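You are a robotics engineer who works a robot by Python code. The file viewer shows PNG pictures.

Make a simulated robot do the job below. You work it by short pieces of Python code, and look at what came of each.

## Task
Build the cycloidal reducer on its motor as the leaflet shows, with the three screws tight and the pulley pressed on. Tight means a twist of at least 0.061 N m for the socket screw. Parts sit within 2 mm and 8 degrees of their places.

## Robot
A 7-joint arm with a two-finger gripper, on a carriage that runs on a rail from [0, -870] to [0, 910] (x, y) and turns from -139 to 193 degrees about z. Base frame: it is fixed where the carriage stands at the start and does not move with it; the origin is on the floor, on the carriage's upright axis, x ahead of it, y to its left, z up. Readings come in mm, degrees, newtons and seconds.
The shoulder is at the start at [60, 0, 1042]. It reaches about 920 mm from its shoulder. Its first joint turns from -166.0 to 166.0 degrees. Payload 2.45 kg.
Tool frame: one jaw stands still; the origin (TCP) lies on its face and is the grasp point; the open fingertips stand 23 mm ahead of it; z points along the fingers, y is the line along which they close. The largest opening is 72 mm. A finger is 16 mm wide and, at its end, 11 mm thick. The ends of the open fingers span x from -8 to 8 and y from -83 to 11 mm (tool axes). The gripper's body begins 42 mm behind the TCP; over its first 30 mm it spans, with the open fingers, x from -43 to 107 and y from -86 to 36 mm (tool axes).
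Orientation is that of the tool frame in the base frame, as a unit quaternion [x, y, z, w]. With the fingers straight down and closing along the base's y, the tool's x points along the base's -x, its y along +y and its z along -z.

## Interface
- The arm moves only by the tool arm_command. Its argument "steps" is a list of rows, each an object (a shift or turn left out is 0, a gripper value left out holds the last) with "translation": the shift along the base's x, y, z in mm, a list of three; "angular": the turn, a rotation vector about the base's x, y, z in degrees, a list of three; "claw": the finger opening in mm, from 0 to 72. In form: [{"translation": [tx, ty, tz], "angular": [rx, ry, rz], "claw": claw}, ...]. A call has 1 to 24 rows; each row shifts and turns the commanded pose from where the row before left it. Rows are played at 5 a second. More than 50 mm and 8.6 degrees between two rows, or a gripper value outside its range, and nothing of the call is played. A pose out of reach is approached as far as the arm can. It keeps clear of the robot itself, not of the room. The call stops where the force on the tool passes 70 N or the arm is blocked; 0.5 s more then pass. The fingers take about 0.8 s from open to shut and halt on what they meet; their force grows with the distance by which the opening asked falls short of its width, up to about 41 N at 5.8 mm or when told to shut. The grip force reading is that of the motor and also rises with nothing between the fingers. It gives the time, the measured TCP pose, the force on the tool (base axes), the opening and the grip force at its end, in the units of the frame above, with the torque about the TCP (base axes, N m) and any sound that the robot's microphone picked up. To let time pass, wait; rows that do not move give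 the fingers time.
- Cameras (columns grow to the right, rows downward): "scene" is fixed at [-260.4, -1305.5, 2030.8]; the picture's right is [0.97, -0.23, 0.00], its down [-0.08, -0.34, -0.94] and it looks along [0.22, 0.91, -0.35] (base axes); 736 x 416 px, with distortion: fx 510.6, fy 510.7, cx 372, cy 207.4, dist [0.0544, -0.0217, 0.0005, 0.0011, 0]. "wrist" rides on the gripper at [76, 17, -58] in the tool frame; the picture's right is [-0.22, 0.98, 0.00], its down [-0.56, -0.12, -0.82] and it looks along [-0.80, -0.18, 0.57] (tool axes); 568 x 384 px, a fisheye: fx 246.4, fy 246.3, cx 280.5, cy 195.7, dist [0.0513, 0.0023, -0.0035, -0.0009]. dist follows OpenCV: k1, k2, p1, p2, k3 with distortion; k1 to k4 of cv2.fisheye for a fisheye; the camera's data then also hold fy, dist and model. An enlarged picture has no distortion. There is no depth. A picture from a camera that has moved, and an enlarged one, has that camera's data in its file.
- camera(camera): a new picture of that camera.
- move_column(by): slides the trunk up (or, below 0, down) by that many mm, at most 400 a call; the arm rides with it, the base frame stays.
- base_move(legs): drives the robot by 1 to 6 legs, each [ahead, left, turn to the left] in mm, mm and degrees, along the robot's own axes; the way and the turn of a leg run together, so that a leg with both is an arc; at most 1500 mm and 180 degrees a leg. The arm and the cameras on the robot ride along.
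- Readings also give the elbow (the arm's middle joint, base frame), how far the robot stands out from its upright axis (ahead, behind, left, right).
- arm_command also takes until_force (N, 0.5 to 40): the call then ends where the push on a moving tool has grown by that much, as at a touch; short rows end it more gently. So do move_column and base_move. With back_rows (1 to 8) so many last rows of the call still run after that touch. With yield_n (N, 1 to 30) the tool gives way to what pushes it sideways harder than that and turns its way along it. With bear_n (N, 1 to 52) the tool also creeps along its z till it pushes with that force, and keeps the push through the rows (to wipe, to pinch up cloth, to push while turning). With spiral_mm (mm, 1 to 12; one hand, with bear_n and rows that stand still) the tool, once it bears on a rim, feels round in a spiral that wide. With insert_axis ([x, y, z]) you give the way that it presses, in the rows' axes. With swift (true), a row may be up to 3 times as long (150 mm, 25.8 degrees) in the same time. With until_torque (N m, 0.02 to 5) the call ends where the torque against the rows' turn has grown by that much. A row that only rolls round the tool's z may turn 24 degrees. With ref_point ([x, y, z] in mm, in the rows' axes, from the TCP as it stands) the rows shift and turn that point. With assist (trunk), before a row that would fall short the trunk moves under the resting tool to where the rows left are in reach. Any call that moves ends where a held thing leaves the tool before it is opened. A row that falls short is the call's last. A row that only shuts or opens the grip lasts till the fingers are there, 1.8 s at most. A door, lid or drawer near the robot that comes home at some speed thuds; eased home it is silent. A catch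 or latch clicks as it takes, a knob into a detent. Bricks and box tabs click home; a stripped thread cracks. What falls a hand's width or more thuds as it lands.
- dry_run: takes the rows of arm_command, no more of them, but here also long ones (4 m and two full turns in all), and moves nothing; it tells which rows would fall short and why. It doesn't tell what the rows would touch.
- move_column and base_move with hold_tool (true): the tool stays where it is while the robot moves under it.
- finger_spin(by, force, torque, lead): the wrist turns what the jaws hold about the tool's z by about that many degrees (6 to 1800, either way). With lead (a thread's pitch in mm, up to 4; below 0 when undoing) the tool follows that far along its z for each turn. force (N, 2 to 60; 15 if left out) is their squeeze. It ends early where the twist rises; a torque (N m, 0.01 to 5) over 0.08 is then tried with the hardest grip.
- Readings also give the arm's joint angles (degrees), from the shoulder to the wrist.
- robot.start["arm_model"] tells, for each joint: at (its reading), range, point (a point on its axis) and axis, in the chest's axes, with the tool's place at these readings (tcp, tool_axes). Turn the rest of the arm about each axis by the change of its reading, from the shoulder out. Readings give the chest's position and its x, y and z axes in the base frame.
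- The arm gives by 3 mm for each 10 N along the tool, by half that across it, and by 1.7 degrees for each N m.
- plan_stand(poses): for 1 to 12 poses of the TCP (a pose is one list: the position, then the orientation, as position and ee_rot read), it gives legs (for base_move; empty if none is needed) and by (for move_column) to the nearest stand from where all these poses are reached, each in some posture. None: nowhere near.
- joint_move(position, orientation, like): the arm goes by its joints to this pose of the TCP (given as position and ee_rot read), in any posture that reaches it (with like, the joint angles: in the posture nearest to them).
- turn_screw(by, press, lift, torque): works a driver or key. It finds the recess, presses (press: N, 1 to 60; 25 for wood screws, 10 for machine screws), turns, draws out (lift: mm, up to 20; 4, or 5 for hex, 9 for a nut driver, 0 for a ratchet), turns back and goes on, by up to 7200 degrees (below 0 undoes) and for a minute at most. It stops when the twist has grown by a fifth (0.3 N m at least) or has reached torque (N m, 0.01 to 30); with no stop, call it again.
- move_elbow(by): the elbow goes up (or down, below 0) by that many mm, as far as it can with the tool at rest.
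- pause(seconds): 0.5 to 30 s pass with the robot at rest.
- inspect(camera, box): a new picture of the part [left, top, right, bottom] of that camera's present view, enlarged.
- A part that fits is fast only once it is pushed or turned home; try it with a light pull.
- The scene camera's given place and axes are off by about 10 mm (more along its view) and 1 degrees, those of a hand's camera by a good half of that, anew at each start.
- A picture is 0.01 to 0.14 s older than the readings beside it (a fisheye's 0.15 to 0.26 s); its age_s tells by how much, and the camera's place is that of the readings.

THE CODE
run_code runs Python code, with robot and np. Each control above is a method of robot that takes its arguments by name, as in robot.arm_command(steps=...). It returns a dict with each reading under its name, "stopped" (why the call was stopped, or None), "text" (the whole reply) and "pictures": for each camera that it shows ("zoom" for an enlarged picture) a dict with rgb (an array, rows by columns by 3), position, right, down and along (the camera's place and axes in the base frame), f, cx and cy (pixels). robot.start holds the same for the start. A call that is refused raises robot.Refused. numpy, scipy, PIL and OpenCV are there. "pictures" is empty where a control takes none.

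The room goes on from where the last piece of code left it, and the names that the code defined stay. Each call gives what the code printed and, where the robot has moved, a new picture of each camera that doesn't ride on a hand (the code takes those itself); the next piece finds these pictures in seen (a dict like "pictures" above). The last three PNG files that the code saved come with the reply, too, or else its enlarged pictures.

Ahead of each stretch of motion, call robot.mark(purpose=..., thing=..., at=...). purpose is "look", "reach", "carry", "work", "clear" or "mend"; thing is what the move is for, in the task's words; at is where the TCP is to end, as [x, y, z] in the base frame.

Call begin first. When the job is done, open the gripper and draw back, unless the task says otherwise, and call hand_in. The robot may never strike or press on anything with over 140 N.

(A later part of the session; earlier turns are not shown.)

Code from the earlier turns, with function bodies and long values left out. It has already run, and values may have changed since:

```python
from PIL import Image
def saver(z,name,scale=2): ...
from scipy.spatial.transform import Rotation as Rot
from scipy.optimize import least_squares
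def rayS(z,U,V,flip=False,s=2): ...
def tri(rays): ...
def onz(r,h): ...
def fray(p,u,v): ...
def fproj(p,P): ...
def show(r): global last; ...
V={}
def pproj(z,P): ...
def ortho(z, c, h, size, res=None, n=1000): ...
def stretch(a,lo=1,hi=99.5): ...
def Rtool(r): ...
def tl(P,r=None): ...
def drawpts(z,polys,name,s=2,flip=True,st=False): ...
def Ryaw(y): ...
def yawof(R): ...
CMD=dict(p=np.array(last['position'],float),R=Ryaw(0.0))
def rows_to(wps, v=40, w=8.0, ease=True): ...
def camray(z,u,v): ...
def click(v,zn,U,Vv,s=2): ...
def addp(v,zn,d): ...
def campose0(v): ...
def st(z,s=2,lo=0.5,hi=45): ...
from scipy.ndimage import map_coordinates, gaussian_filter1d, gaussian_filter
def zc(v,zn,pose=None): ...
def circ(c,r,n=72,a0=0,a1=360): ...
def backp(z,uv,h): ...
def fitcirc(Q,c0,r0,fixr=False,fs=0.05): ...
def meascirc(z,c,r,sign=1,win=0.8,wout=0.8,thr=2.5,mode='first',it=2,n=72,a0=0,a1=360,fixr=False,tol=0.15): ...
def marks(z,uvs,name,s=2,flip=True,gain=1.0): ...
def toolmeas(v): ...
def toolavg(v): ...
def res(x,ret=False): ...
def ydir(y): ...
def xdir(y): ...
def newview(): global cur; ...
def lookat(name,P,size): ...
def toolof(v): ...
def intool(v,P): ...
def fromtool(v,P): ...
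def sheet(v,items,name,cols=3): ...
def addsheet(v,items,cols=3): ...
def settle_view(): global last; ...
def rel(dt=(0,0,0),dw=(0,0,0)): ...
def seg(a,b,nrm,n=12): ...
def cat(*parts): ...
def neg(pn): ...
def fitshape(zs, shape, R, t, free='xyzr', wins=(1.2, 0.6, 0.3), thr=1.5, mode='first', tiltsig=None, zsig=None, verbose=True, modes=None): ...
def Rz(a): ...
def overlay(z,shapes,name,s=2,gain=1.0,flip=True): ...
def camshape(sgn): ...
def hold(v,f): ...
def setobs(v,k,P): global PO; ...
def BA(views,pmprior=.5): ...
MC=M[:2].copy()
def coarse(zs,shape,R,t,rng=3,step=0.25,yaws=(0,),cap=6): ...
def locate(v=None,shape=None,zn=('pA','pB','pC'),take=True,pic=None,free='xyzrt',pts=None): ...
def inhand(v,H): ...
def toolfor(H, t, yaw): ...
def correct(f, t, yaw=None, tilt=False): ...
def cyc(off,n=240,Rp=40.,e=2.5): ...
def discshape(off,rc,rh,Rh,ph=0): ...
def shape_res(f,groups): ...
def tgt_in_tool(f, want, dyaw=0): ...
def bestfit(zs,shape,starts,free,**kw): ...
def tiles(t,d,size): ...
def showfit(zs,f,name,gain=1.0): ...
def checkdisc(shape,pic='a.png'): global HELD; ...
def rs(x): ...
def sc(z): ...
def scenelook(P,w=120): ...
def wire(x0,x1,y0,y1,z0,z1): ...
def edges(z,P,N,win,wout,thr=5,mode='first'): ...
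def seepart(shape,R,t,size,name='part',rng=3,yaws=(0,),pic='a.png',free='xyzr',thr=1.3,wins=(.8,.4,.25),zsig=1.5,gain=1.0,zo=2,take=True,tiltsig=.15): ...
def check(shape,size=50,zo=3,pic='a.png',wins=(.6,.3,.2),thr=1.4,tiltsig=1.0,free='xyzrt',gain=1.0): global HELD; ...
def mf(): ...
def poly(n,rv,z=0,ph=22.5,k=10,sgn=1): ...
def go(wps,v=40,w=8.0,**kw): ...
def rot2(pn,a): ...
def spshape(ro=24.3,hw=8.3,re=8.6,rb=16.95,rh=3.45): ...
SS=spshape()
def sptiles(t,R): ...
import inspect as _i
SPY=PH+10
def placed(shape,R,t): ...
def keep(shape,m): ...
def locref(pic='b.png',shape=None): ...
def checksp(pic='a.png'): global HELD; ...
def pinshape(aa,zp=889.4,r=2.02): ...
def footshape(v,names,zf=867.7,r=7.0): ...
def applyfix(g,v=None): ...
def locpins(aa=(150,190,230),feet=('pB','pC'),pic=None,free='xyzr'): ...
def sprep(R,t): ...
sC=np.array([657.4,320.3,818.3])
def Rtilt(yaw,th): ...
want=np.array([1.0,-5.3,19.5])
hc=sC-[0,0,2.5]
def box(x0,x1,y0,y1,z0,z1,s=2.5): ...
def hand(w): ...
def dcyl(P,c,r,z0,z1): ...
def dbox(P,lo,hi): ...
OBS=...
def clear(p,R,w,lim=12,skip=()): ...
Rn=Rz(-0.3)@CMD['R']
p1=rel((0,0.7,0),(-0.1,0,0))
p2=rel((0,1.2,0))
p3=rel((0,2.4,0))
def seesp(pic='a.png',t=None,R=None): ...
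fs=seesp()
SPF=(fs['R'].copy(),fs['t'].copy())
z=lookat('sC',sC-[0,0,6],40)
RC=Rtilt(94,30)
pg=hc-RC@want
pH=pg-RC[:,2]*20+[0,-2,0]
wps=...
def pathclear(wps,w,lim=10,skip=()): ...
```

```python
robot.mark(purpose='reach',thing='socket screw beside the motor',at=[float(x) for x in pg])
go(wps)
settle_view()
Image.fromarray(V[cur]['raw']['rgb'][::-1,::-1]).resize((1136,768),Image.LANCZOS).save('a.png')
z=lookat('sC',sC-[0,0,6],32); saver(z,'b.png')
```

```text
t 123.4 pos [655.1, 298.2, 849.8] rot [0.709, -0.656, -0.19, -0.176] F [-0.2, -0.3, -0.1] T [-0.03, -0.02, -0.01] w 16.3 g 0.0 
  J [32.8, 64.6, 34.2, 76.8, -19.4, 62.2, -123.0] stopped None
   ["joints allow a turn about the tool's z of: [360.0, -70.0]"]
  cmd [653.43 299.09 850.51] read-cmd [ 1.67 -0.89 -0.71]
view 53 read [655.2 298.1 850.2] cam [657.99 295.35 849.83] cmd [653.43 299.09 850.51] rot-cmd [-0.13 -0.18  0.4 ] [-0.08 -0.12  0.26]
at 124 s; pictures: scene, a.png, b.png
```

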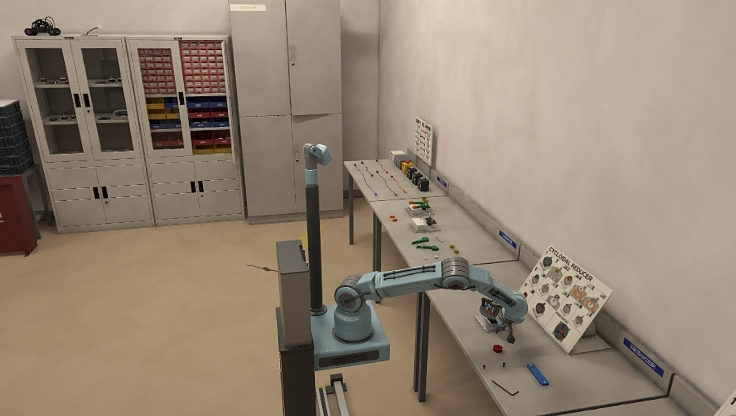

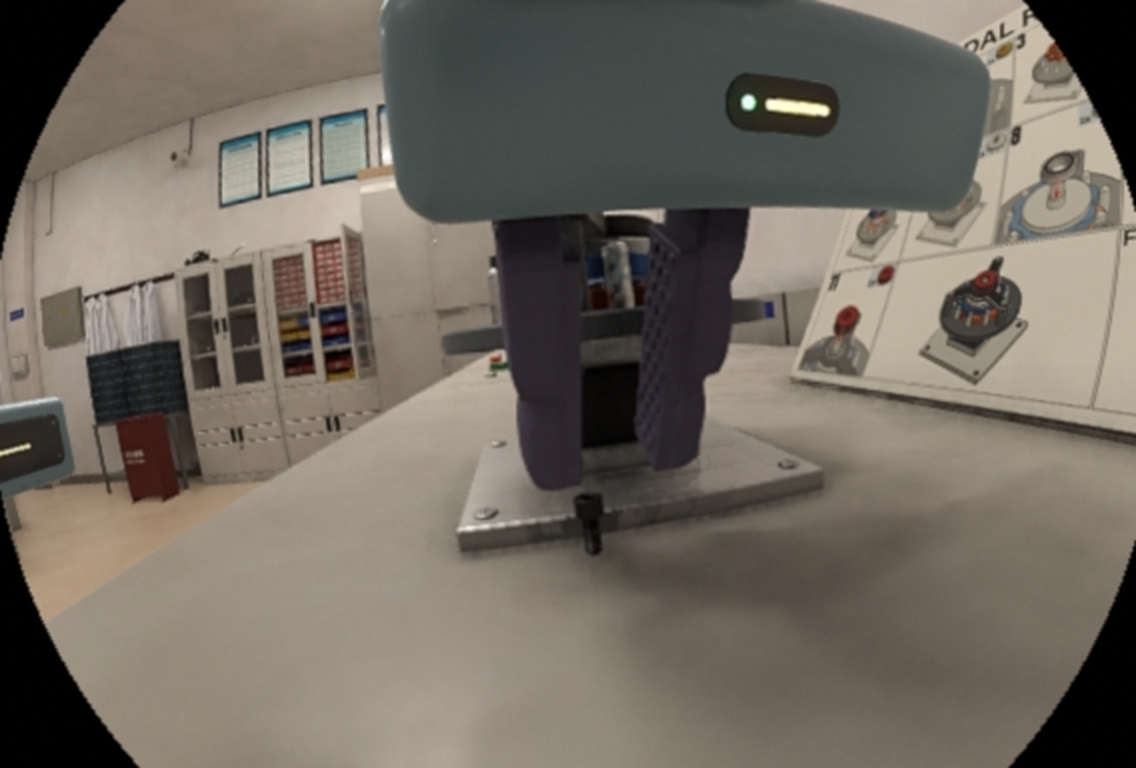

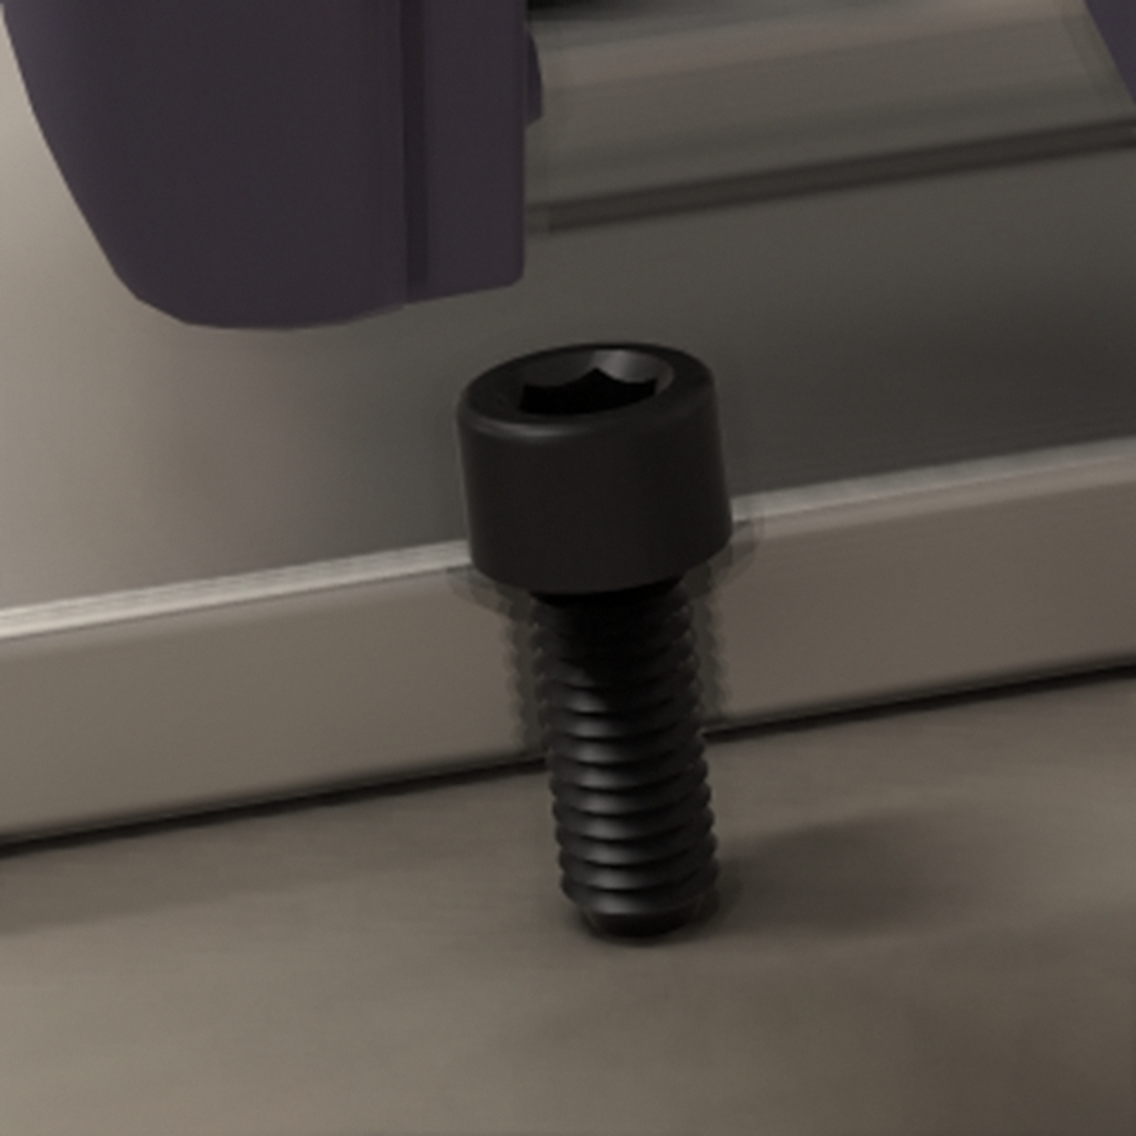

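```python
from scipy.spatial import ConvexHull
SCR=dict(rh=4.25,H=5.0,L=17.0,rs=2.25,rt=1.9)
def scr_parts(z,t,R,S):
    a=np.linspace(0,2*np.pi,180,endpoint=False); C=lambda r,h:np.stack([r*np.cos(a),r*np.sin(a),np.full(len(a),h)],1)
    head=np.vstack([C(S['rh']-.42,0),C(S['rh']-.12,-.12),C(S['rh'],-.42),C(S['rh'],-S['H'])])
    sh=np.vstack([C(S['rs'],-S['H']),C(S['rs'],-S['L']+.8)]); tip=C(S['rt'],-S['L'])
    return [pproj(z,P@R.T+t) for P in (head,sh,tip)]
def hullpts(uv,step):
    h=uv[ConvexHull(uv).vertices]; h=np.vstack([h,h[:1]]); s=np.r_[0,np.cumsum(np.linalg.norm(np.diff(h,axis=0),axis=1))]
    q=np.arange(0,s[-1],step); f=lambda q:np.stack([np.interp(q%s[-1],s,h[:,0]),np.interp(q%s[-1],s,h[:,1])],1)
    P=f(q); T=f(q+1)-f(q-1); T/=np.linalg.norm(T,axis=1,keepdims=True); N=np.stack([T[:,1],-T[:,0]],1)
    if np.mean(np.sum((P-P.mean(0))*N,1))<0: N=-N
    return P,N
def sdist(uv,Q):
    eq=ConvexHull(uv).equations; return (Q@eq[:,:2].T+eq[:,2]).max(1)
def fitscrew(z,t,R=np.eye(3),free='xyz',wins=(1.6,.8,.4,.25),S=None,parts=(0,1,2),thr=1.2,prior=None,pic=None,gain=1.8,mask=None,plane=None):
    S=dict(S or SCR); t=np.array(t,float); R=R.copy(); t0=t.copy(); R0_=R.copy()
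    g=gaussian_filter(z['rgb'].astype(float).mean(2),0.8)
    names=['x','y','z','t','t','rs','L','H','rh']; fr=free.split() if ' ' in free else list(free)
    m=np.array([n in fr for n in names],float)
    def upd(x):
        x=x*m; S2=dict(S); S2['rs']+=x[5]; S2['L']+=x[6]; S2['H']+=x[7]; S2['rh']+=x[8]
        return t+x[:3],Rot.from_rotvec([x[3]*.1,x[4]*.1,0]).as_matrix()@R,S2
    for w in wins:
        U=scr_parts(z,t,R,S); ppm=np.linalg.norm(pproj(z,(t+z['right'])[None])-pproj(z,t[None]))
        ax=(pproj(z,(t-R[:,2]*10)[None])-pproj(z,t[None]))[0]; ax/=np.linalg.norm(ax); obs={}
        for k in parts:
            P,N=hullpts(U[k],ppm*.3)
            if k==0: ok=sdist(U[1],P)>ppm*.6
            if k==1: ok=(np.abs(N@ax)<.08)&(sdist(U[0],P)>ppm*.8)
            if k==2: ok=N@ax>.85
            if mask is not None: ok&=mask(P,k)
            P,N=P[ok],N[ok]
            if not len(P): continue
            T=np.stack([-N[:,1],N[:,0]],1); ts=np.arange(-w*ppm,w*ppm,.25); prof=0
            kk=np.linspace(-.4,.4,9)*ppm*(1 if k==1 else .25)
            for q in kk:
                u=P[:,None]+N[:,None]*ts[None,:,None]+q*T[:,None]; prof=prof+map_coordinates(g,[u[...,1],u[...,0]],order=1,mode='nearest')/len(kk)
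            gr=np.gradient(prof,axis=1)*4
            if k==1: gr=gaussian_filter(gr,(0,ppm*.2*4))
            j=gr.argmax(1); good=(gr.max(1)>(thr if k!=1 else thr*.3))&(j>0)&(j<len(ts)-1)
            obs[k]=(P+N*ts[j][:,None])[good]
        def f(x,pri=True):
            t2,R2,S2=upd(x); U=scr_parts(z,t2,R2,S2); e=np.concatenate([sdist(U[k],Q)/ppm*(1,.6,1)[k] for k,Q in obs.items()])
            if not pri: return e
            ex=[x*1e-3]
            if prior: ex.append(np.repeat((t2-t0)/np.array(prior[:3])*.04/3,9)); ex.append(np.repeat(Rot.from_matrix(R2@R0_.T).as_rotvec(degrees=True)[:2]/prior[3]*.04/3,9))
            if plane: ex.append(np.repeat((np.dot(t2-R2[:,2]*2.5-plane[0],plane[1]))/plane[2]*.04/3,9))
            return np.concatenate([e]+ex)
        s=least_squares(f,np.zeros(9),loss='cauchy',f_scale=max(.04,w/4),diff_step=None,x_scale=1.0,jac='3-point'); e=f(s.x,False); t,R,S=upd(s.x)
    ok=np.abs(e)<.1; Q=np.vstack(list(obs.values()))
    print('screw top',t,'tilt',Rot.from_matrix(R).as_rotvec(degrees=True)[:2],{k:round(v,2) for k,v in S.items()},'in',ok.sum(),'/',len(e),'rms %.3f'%np.sqrt(np.mean(e[ok]**2)))
    if pic: marks(z,[Q[ok]],pic,gain=gain)
    return dict(t=t,R=R,S=S,uv=[Q[ok]],yaw=0.)
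z=zc(cur,'sC')
fsC=fitscrew(z,sC+[1.5,-1,0],free='x y z rs L H',pic='a.png')
print(intool(cur,fsC['t']-[0,0,2.5]), toolof(cur)[1])
fsC2=fitscrew(z,fsC['t'],free='x y z t rs L H',S=fsC['S'],wins=(.4,.25))
print(intool(cur,fsC2['t']-[0,0,2.5]))
```

```text
screw top [659.22 326.65 815.23] tilt [0. 0.] {'rh': np.float64(4.25), 'H': np.float64(6.47), 'L': np.float64(18.47), 'rs': np.float64(2.64), 'rt': 1.9} in 106 / 111 rms 0.036
[-7.12 -4.78 47.11] [656.6  296.72 850.02]
screw top [659.2  326.43 815.23] tilt [ 1.38 -0.12] {'rh': np.float64(4.25), 'H': np.float64(6.38), 'L': np.float64(18.54), 'rs': np.float64(2.59), 'rt': 1.9} in 104 / 110 rms 0.031
[-6.93 -4.74 47.  ]
at 124 s; pictures: a.png
```

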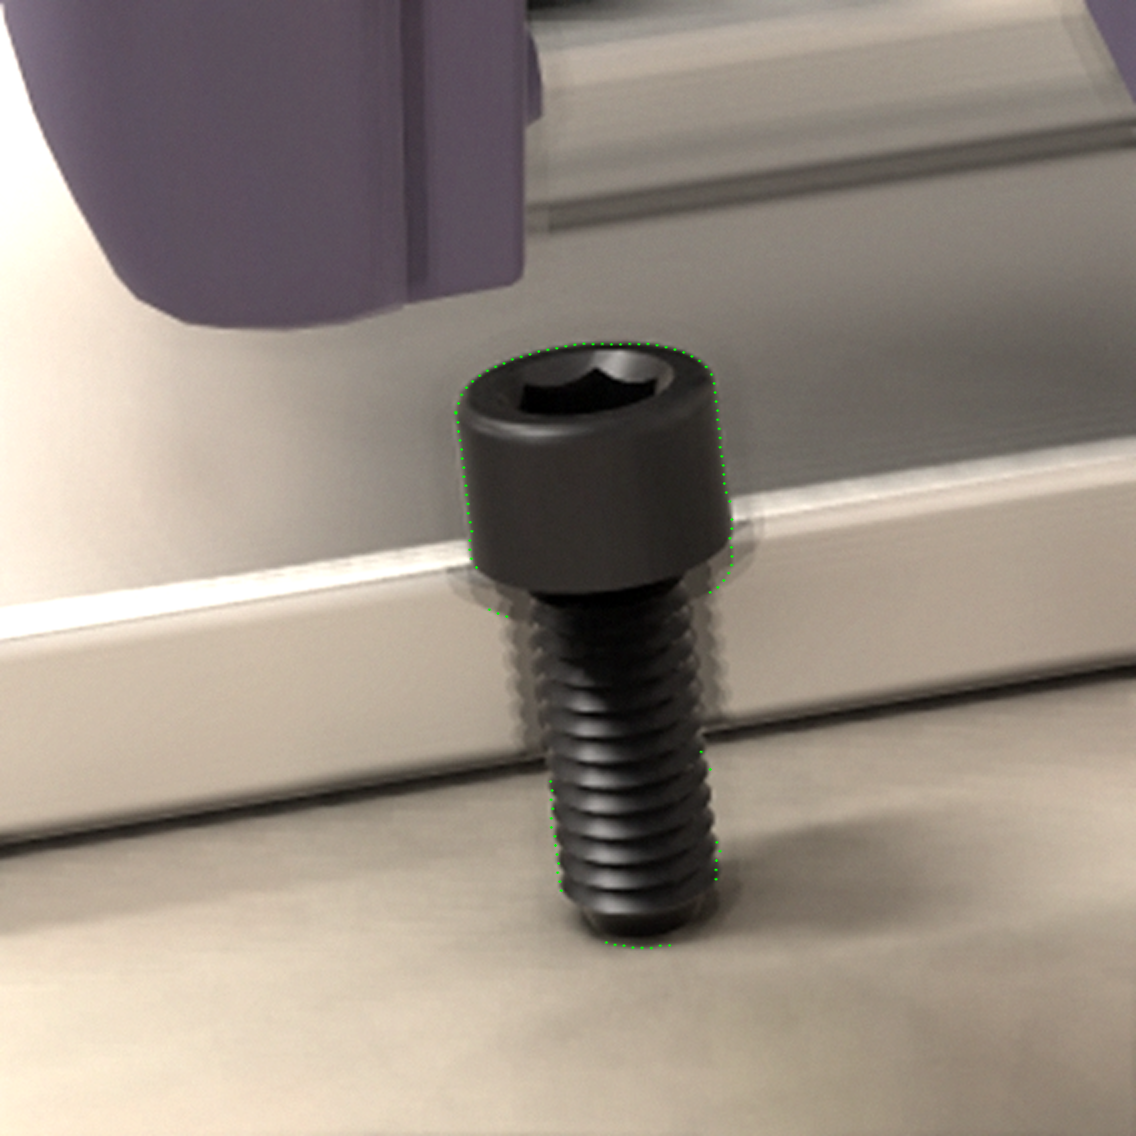

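```python
src=_i.getsource(fitscrew).replace("g=gaussian_filter(z['rgb'].astype(float).mean(2),0.8)","g=gaussian_filter(40*np.log(z['rgb'].astype(float).mean(2)+4),0.8)").replace("round(v,2)","round(float(v),2)")
SRC_fitscrew=src; exec(src)
SCR.update(rh=4.0,rs=2.4,rt=1.75)
fsC=fitscrew(z,sC+[1.5,-1,0],free='x y z rs L H',pic='a.png')
print(intool(cur,fsC['t']-[0,0,2.5]), toolof(cur)[1])
for rh in (4.0,4.1,4.25):
    S=dict(fsC['S']); S['rh']=rh
    g=fitscrew(z,fsC['t'],free='x y z rs L H',S=S,wins=(.6,.4,.25))
```

```text
screw top [658.48 319.08 817.88] tilt [0. 0.] {'rh': 4.0, 'H': 5.09, 'L': 17.11, 'rs': 2.49, 'rt': 1.75} in 103 / 108 rms 0.029
[-1.95 -3.48 41.07] [656.6  296.72 850.02]
screw top [658.48 319.08 817.88] tilt [0. 0.] {'rh': 4.0, 'H': 5.09, 'L': 17.11, 'rs': 2.48, 'rt': 1.75} in 104 / 109 rms 0.029
screw top [658.79 322.24 816.77] tilt [0. 0.] {'rh': 4.1, 'H': 5.21, 'L': 17.55, 'rs': 2.57, 'rt': 1.75} in 101 / 106 rms 0.028
screw top [659.25 326.99 815.09] tilt [0. 0.] {'rh': 4.25, 'H': 5.39, 'L': 18.23, 'rs': 2.64, 'rt': 1.75} in 103 / 105 rms 0.030
at 124 s; pictures: a.png
```

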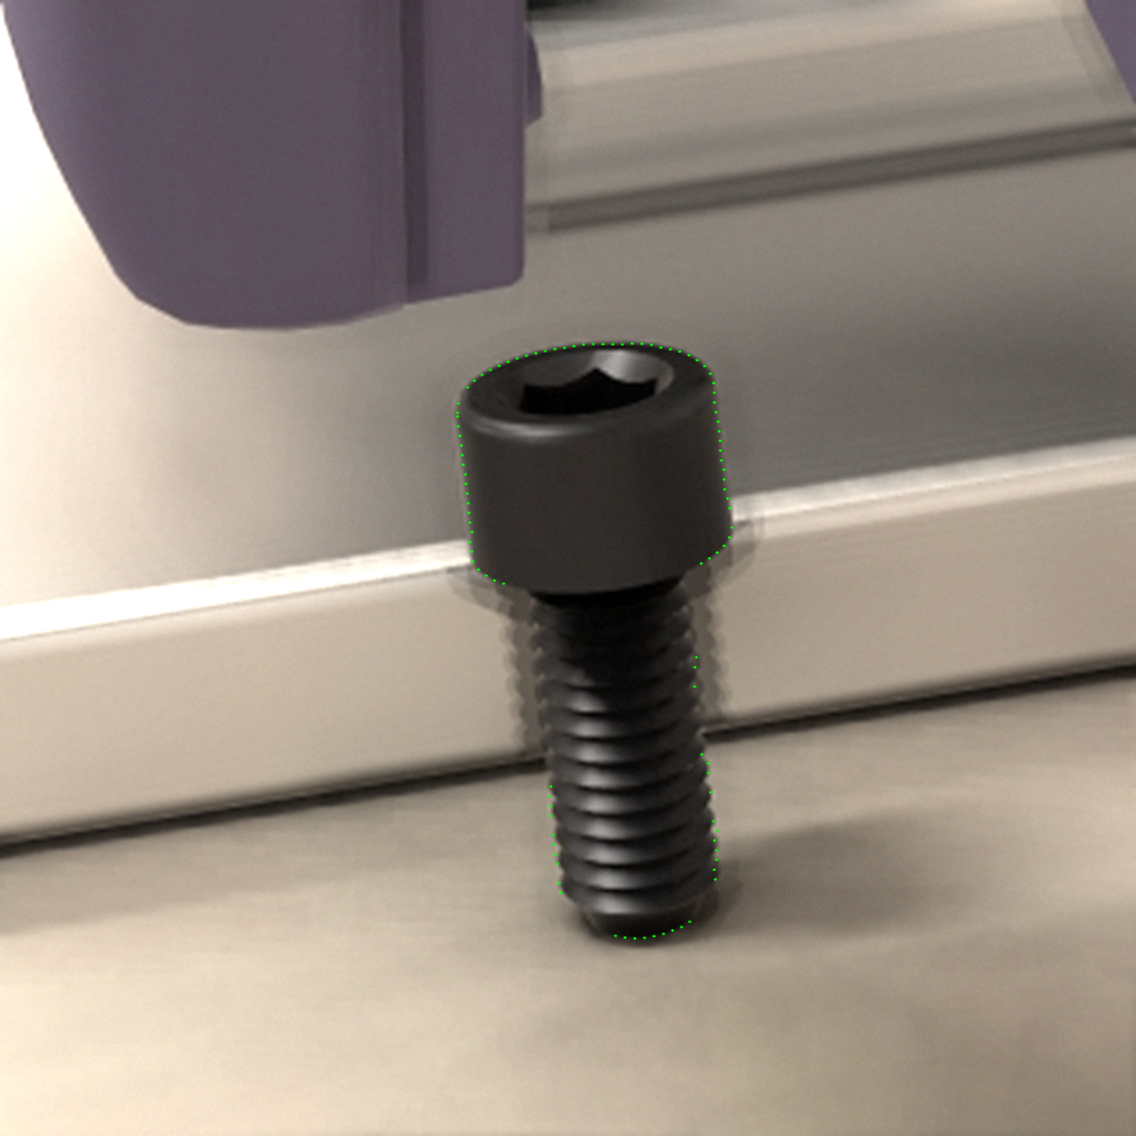

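```python
SCR.update(rh=4.03,H=5.08,L=17.1,rs=2.48,rt=1.75)
fsC=fitscrew(z,fsC['t'],free='xyz',wins=(.6,.4,.25)); hct=intool(cur,fsC['t']-[0,0,2.5]); print(hct)
pn=rel(hct-np.array([1.2,-6.6,20.0]))
print(pn,clear(pn+[1.5,0,0],RC,16,10))
pm=rel(np.array([hct[0]-1.2+1.5,hct[1]+6.6,8]))
go([(pm,None,None,9),(pn,None,None,4.5)],until_force=3)
settle_view()
z=lookat('sC',fsC['t']-[0,0,6],32)
g=fitscrew(z,fsC['t'],free='xyz',pic='a.png'); print(intool(cur,g['t']-[0,0,2.5]))
```

```text
screw top [658.51 319.26 817.8 ] tilt [0. 0.] {'rh': 4.03, 'H': 5.08, 'L': 17.1, 'rs': 2.48, 'rt': 1.75} in 83 / 85 rms 0.034
[-2.06 -3.53 41.23]
[649.43 312.28 833.75] [(4.2, 'bbox', 'pB'), (7.0, 'f2', 'base'), (7.8, 'f1', 'base'), (8.3, 'f1', 'table'), (8.3, 'f2', 'table')]
t 125.3 pos [651.3, 311.1, 834.1] rot [0.709, -0.656, -0.188, -0.176] F [0.4, 0.7, -0.1] T [0.0, 0.0, 0.02] w 16.3 g 0.0 
  J [32.0, 65.6, 34.1, 78.5, -18.7, 58.7, -121.4] stopped None
   ["joints allow a turn about the tool's z of: [360.0, -70.0]"]
  cmd [649.43 312.28 833.75] read-cmd [ 1.87 -1.18  0.35]
view 54 read [651.2 310.8 834.2] cam [654.61 309.81 832.82] cmd [649.43 312.28 833.75] rot-cmd [-0.13 -0.18  0.4 ] [-0.16 -0.18  0.14]
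screw top [659.53 325.16 815.49] tilt [0. 0.] {'rh': 4.03, 'H': 5.08, 'L': 17.1, 'rs': 2.48, 'rt': 1.75} in 45 / 65 rms 0.045
[-2.2  -7.66 24.94]
at 126 s; pictures: scene, a.png
```

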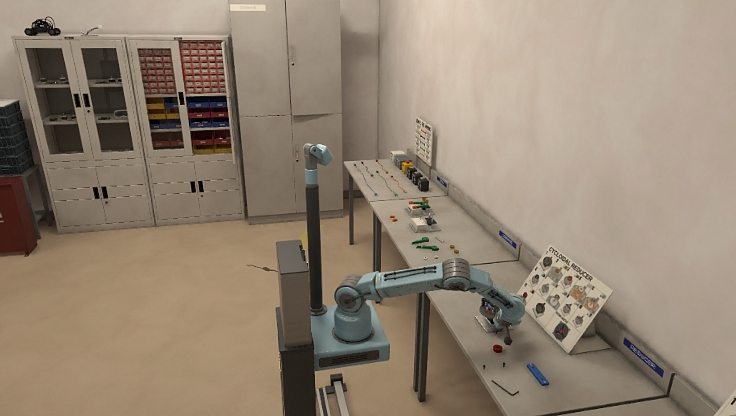

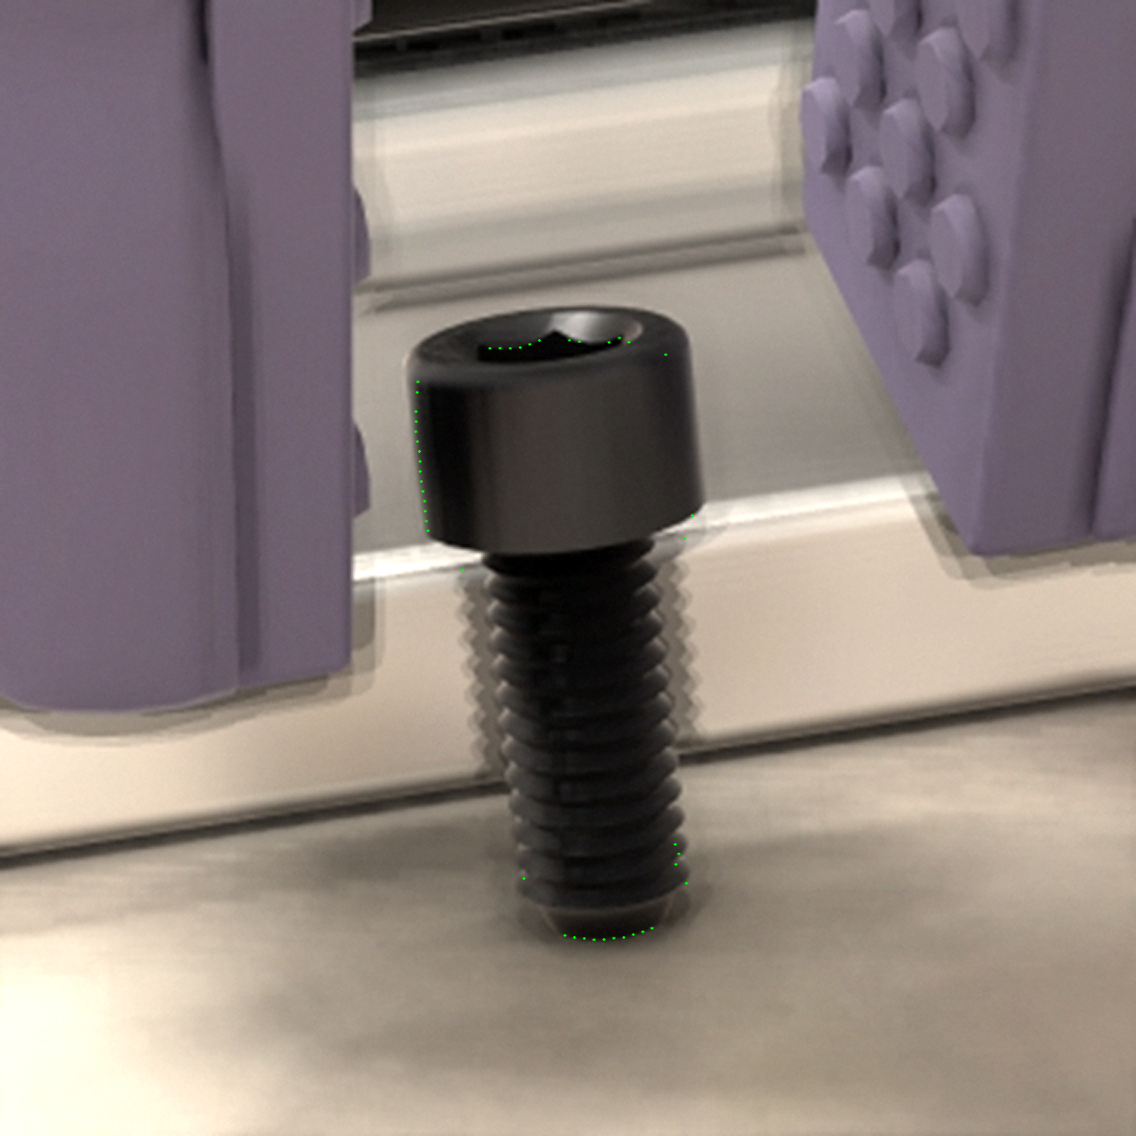

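```python
src=SRC_fitscrew.replace("40*np.log(z['rgb'].astype(float).mean(2)+4)","70*np.log(z['rgb'].astype(float).mean(2)+30)")
SRC_fitscrew=src; exec(src)
g0=fitscrew(zc(53,'sC'),fsC['t'],free='x y z rs L H',wins=(.6,.4,.25)); SCR.update(g0['S']); print(intool(53,g0['t']-[0,0,2.5]))
g=fitscrew(z,fsC['t']+[0,0,.5],free='xyz',pic='a.png',wins=(1.2,.7,.4,.25),prior=(3,3,3,1)); print(intool(cur,g['t']-[0,0,2.5]))
```

```text
screw top [658.56 319.83 817.62] tilt [0. 0.] {'rh': 4.03, 'H': 5.12, 'L': 17.24, 'rs': 2.49, 'rt': 1.75} in 104 / 109 rms 0.030
[-2.46 -3.62 41.66]
screw top [658.88 319.72 817.83] tilt [0. 0.] {'rh': 4.03, 'H': 5.12, 'L': 17.24, 'rs': 2.49, 'rt': 1.75} in 79 / 81 rms 0.026
[ 1.29 -6.61 20.24]
at 126 s; pictures: a.png
```

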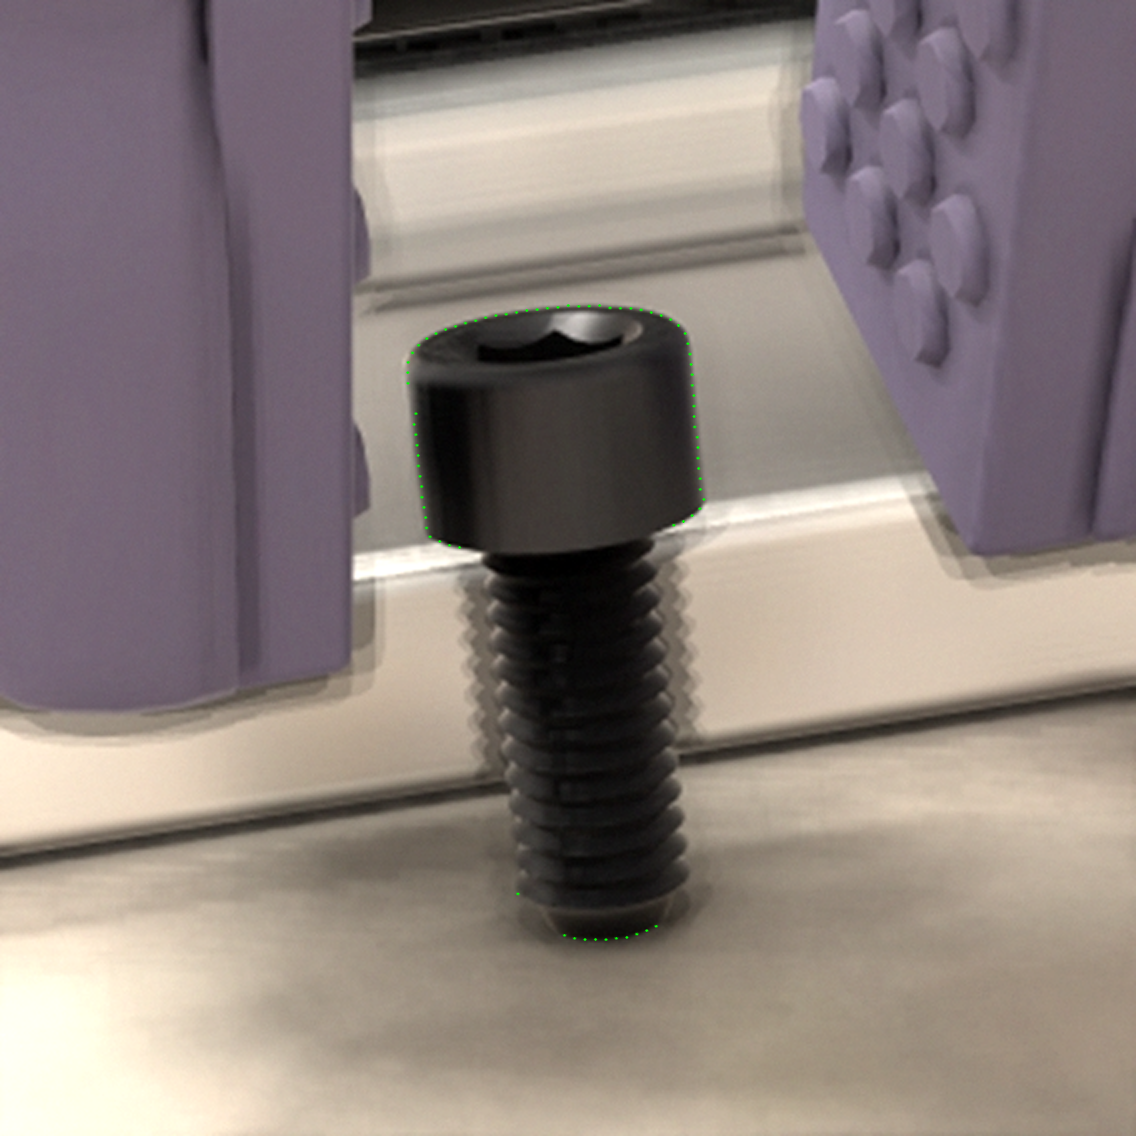

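```python
sCt=g['t'].copy()
p1=rel((0.3,-1.9,0.5))
go([(p1,None,12),(p1,None,12),(p1,None,8.5),(p1,None,3.0)])
settle_view()
z=lookat('sC',sCt-[0,0,6],32)
g=fitscrew(z,fromtool(cur,[1,-3.2,19.7])+[0,0,2.5],free='xyzt',pic='a.png',wins=(1.2,.7,.4,.25),prior=(1.5,1.5,1.5,2)); print(intool(cur,g['t']-[0,0,2.5]))
```

```text
t 127.0 pos [652.4, 310.0, 832.3] rot [0.709, -0.656, -0.188, -0.176] F [0.2, -0.1, 0.0] T [0.0, 0.02, 0.02] w 7.9 g 30.6 
  J [31.9, 65.8, 34.0, 78.2, -18.7, 58.8, -121.4] stopped None
   ['mean force: [0.14, -0.3, 0.19]', "joints allow a turn about the tool's z of: [360.0, -70.0]"]
  cmd [651.32 312.4  833.17] read-cmd [ 1.08 -2.4  -0.87]
view 55 read [652.4 310.  832.3] cam [655.29 309.41 831.09] cmd [651.32 312.4  833.17] rot-cmd [-0.13 -0.18  0.4 ] [-0.17 -0.14  0.2 ]
screw top [657.62 321.64 816.87] tilt [-12.88   2.8 ] {'rh': 4.03, 'H': 5.12, 'L': 17.24, 'rs': 2.49, 'rt': 1.75} in 41 / 61 rms 0.046
[-1.45 -4.62 20.82]
at 128 s; pictures: scene, a.png
```

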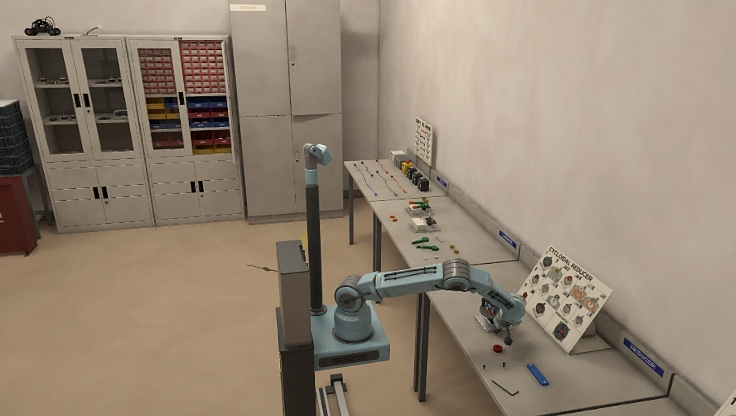

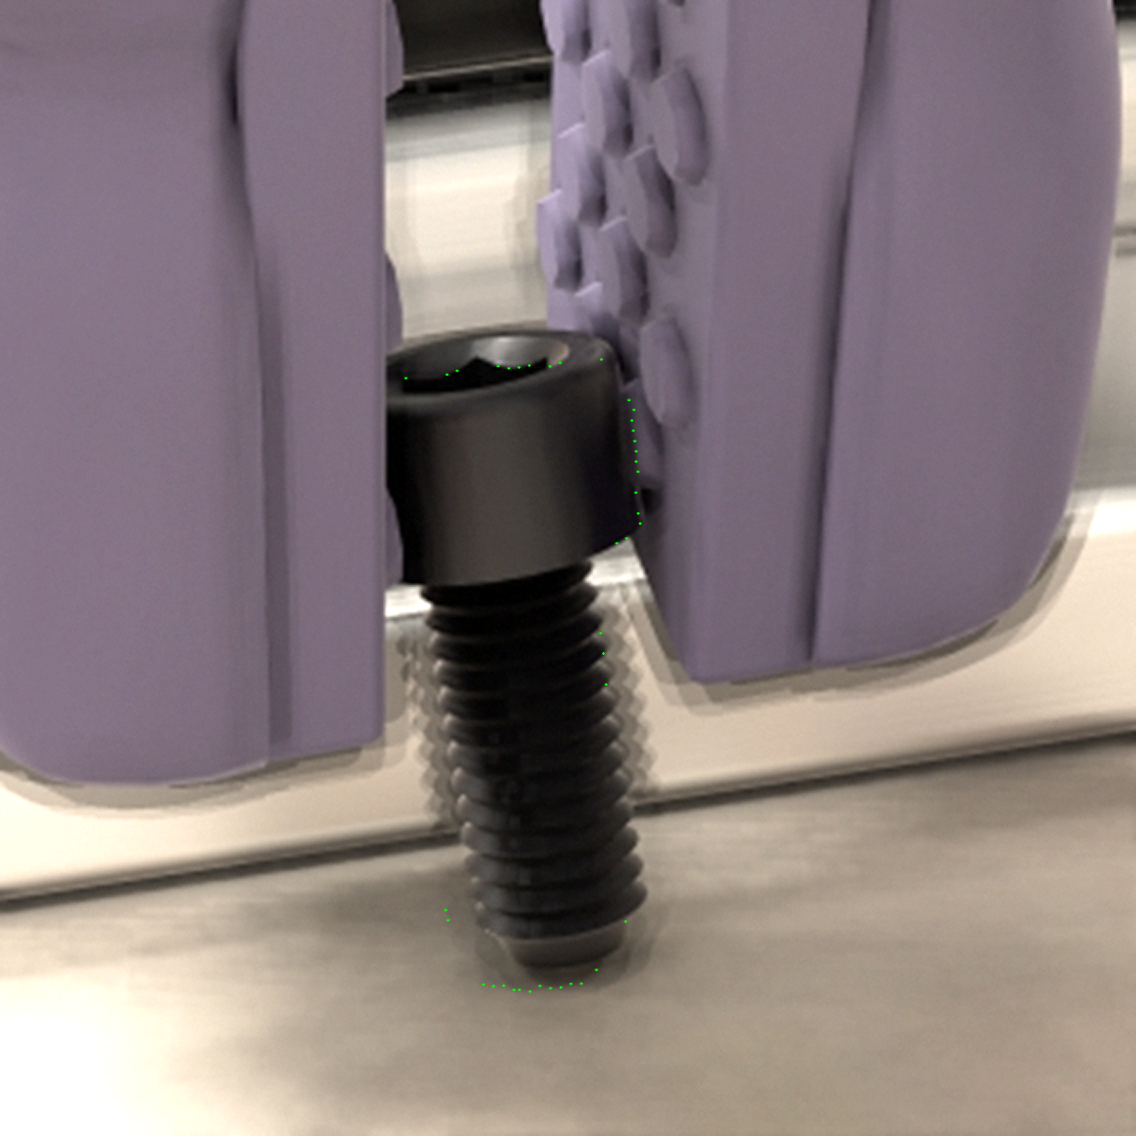

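```python
import io,contextlib
def scorefit(z,g,parts=(0,1,2)):
    # contrast across the outline
    G=gaussian_filter(70*np.log(z['rgb'].astype(float).mean(2)+30),1.0); U=scr_parts(z,g['t'],g['R'],g['S']); t=g['t']
    ppm=np.linalg.norm(pproj(z,(t+z['right'])[None])-pproj(z,t[None])); ax=(pproj(z,(t-g['R'][:,2]*10)[None])-pproj(z,t[None]))[0]; ax/=np.linalg.norm(ax); sc_=0
    for k in parts:
        P,N=hullpts(U[k],ppm*.3)
        ok=[sdist(U[1],P)>ppm*.6,(np.abs(N@ax)<.08)&(sdist(U[0],P)>ppm*.8),N@ax>.85][k]; P,N=P[ok],N[ok]; d=ppm*(.12,.4,.12)[k]
        a=P+N*d; b=P-N*d; sc_+=np.sum(map_coordinates(G,[a[:,1],a[:,0]],order=1,mode='nearest')-map_coordinates(G,[b[:,1],b[:,0]],order=1,mode='nearest'))
    return sc_
from scipy.optimize import minimize
def coarsescrew(z,t,R=np.eye(3),parts=(0,1,2),tilt=True,rng=1.5):
    ray=(t-z['position']); ray/=np.linalg.norm(ray); e1=np.cross(ray,R[:,2]); e1/=np.linalg.norm(e1); e2=np.cross(ray,e1)
    mk=lambda x:dict(t=t+e1*x[0]+e2*x[1],R=Rot.from_rotvec(np.cross(e1,R[:,2])*x[2]*.1).as_matrix()@R,S=SCR)
    c=[(scorefit(z,mk([a,b,r]),parts),a,b,r) for a in np.arange(-rng,rng+.1,.3) for b in np.arange(-rng,rng+.1,.3) for r in ((-.7,-.35,0,.35,.7) if tilt else (0,))]
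    x=max(c)[1:]; s=minimize(lambda x:-scorefit(z,mk(x if tilt else [x[0],x[1],0]),parts),x,method='Nelder-Mead',options=dict(xatol=.02,fatol=1,initial_simplex=np.array(x)+np.vstack([np.zeros(3),np.eye(3)*.15])))
    x=s.x if tilt else [s.x[0],s.x[1],0]; return mk(x)
def drawscrew(z,g,name,gain=1.8):
    U=scr_parts(z,g['t'],g['R'],g['S']); marks(z,[hullpts(u,5)[0] for u in U],name,gain=gain)
SCR['rs']=2.35
t0=fromtool(cur,[0.5,-3.9,19.5])+[0,0,2.5]
g1=coarsescrew(z,t0); print(g1['t'],Rot.from_matrix(g1['R']).as_rotvec(degrees=True))
g=fitscrew(z,g1['t'],g1['R'],free='x y z t rs',pic='a.png',wins=(.35,.25),prior=(1.5,1.5,1.5,3)); print(intool(cur,g['t']-g['R'][:,2]*2.5),intool(cur,g['t']-g['R'][:,2]*17)); drawscrew(z,g,'b.png')
```

```text
[657.25 319.38 817.71] [-0.15 -1.24  0.  ]
screw top [657.13 319.4  817.69] tilt [-0.97 -1.91] {'rh': 4.03, 'H': 5.12, 'L': 17.24, 'rs': 2.18, 'rt': 1.75} in 60 / 73 rms 0.037
[ 0.09 -4.04 18.99] [ 7.54 -4.47 31.42]
at 128 s; pictures: a.png, b.png
```

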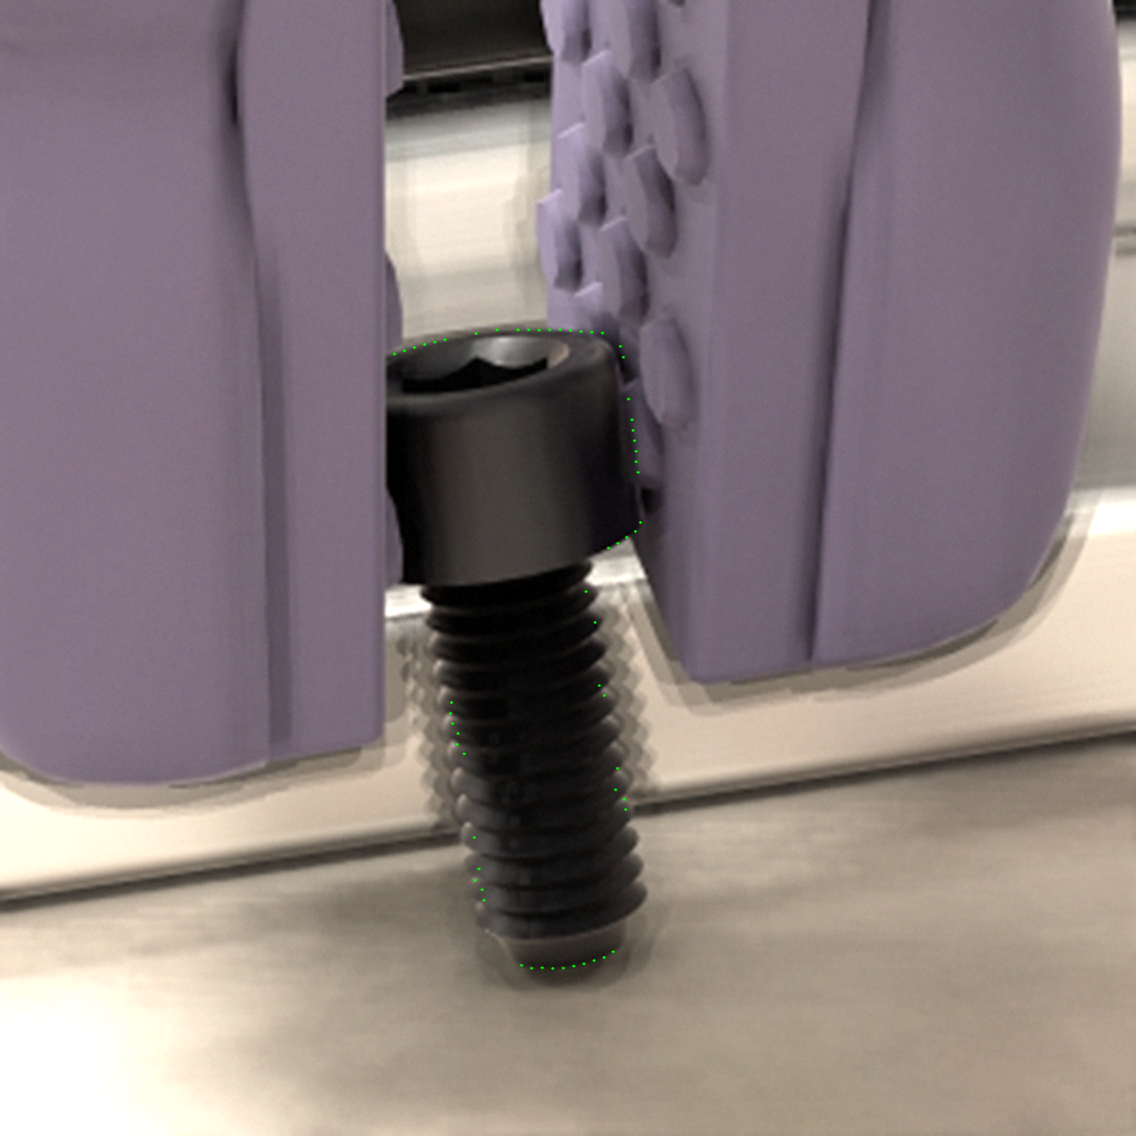

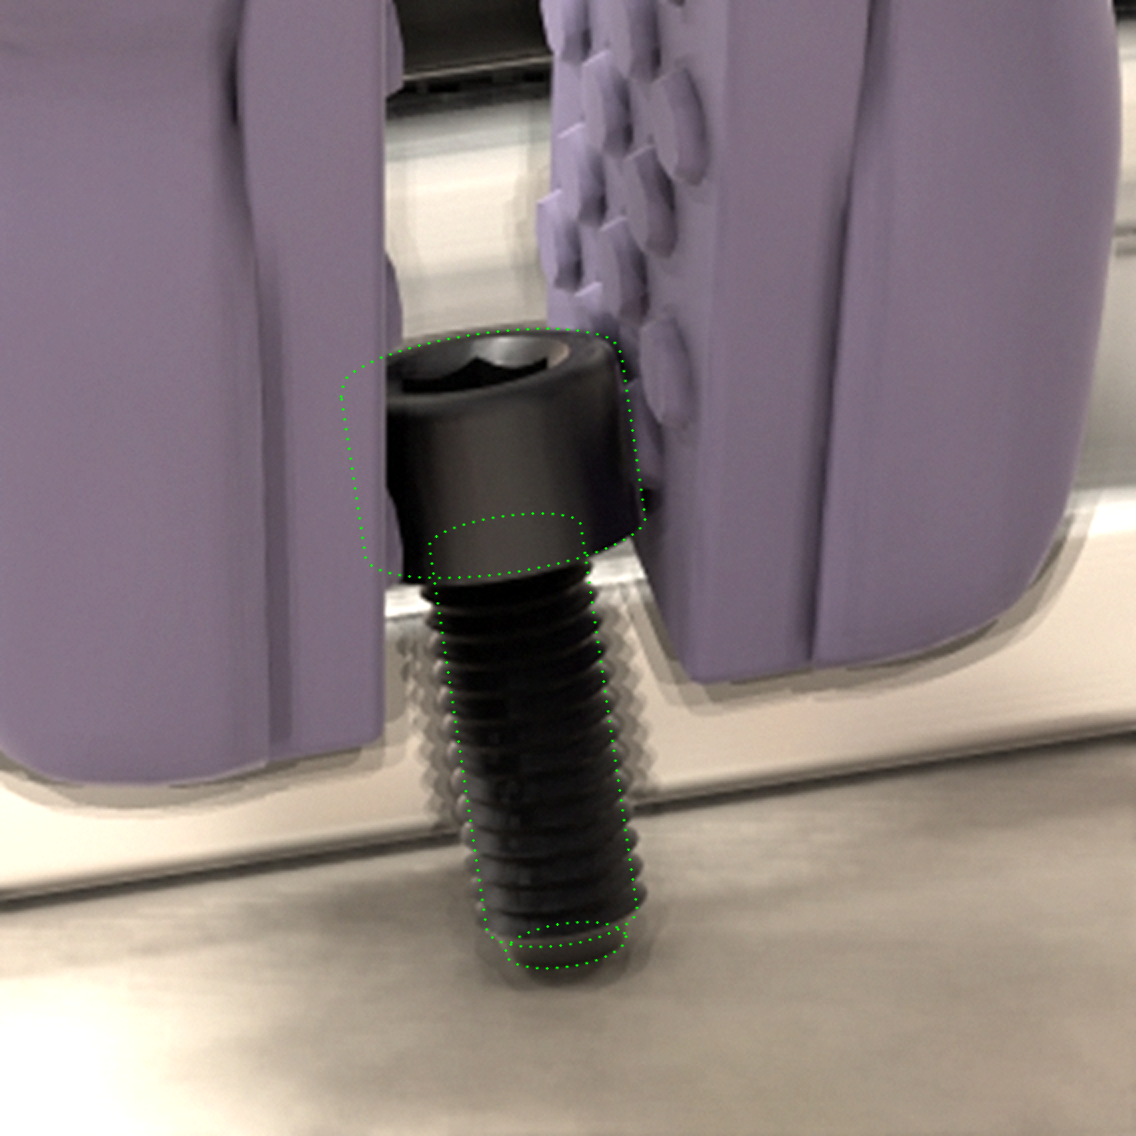

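```python
HELD=hold(cur,g); SCR['rs']=2.25
HOLES={k:SPF[1]+SPF[0]@Rz(120*i)@[55,0,0] for k,i in (('pA',0),('pC',1),('pB',2))}; print(HOLES)
tipT=HELD[1]-HELD[0][:,2]*17
pB_=HOLES['pB']-RC@tipT+np.array([-1.6,0.8,0.3]); print(pB_)
p0=CMD['p'].copy()
wps=[(p0+[0,-1.5,5],None,None,5),(p0+[0,-9,30],None,None,25),(np.r_[pB_[0],p0[1]-9,pB_[2]-8],None,None,35),(pB_+[0,-18,9],None,None,22),(pB_+[0,-4,8],None,None,14),(pB_+[0,0,4.5],None,None,6)]
pathclear(wps,8,9)
rows,_,_=rows_to(wps,3,4); p=p0.copy(); dm=[]
for r in rows:
    p=p+r['translation']; P=np.array([p+RC@(HELD[1]-HELD[0][:,2]*s) for s in (0,5,11,17)])+[1.6,-.8,-.3]; dm.append(min((fn(P)-[4,4,2.5,0]).min() for k,fn in OBS.items() if k not in('table','base')))
print(np.round(dm,1))
```

```text
in hand [-1.2  -3.97 16.84] yaw rel -94.38504055847223
{'pA': array([732.65, 401.06, 903.05]), 'pC': array([643.1 , 433.53, 903.05]), 'pB': array([659.75, 339.73, 903.05])}
[654.33 331.07 934.33]
('bbox', 'pB') (4.8, array([651., 312., 836.]))
[26.3 27.  24.5 17.6 15.1 14.5 12.4  8.6  7.9  4.4]
at 128 s; pictures: none, as the robot has not moved
```

```python
robot.mark(purpose='carry',thing='socket screw to its hole in the bracket',at=[float(x) for x in pB_-[0,0,6]])
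go(wps)
settle_view()
R,t=inhand(cur,HELD)
z=lookat('held',t-[0,0,12],36)
g1=coarsescrew(z,t,R,rng=.9)
g=fitscrew(z,g1['t'],g1['R'],free='x y z t rs',wins=(.35,.25),prior=(1.,1.,1.,2)); print(intool(cur,g['t']-g['R'][:,2]*2.5),intool(cur,g['t']-g['R'][:,2]*17)); drawscrew(z,g,'b.png')
Image.fromarray(V[cur]['raw']['rgb'][::-1,::-1]).resize((1136,768),Image.LANCZOS).save('a.png')
```

```text
t 129.9 pos [656.2, 330.2, 938.3] rot [0.709, -0.656, -0.188, -0.176] F [-0.4, 0.4, -1.5] T [0.05, -0.01, -0.04] w 7.9 g 30.4 
  J [31.4, 55.8, 36.4, 78.6, -18.7, 67.9, -119.9] stopped None
   ["joints allow a turn about the tool's z of: [360.0, -70.0]"]
  cmd [654.33 331.07 938.83] read-cmd [ 1.87 -0.87 -0.53]
view 56 read [656.2 330.  938.4] cam [657.7  328.62 938.18] cmd [654.33 331.07 938.83] rot-cmd [-0.13 -0.18  0.4 ] [-0.18 -0.15  0.26]
screw top [660.11 340.12 923.84] tilt [-0.51 -3.08] {'rh': 4.03, 'H': 5.12, 'L': 17.24, 'rs': 2.26, 'rt': 1.75} in 49 / 63 rms 0.032
[-0.68 -4.06 19.93] [ 6.69 -4.78 32.4 ]
at 130 s; pictures: scene, b.png, a.png
```

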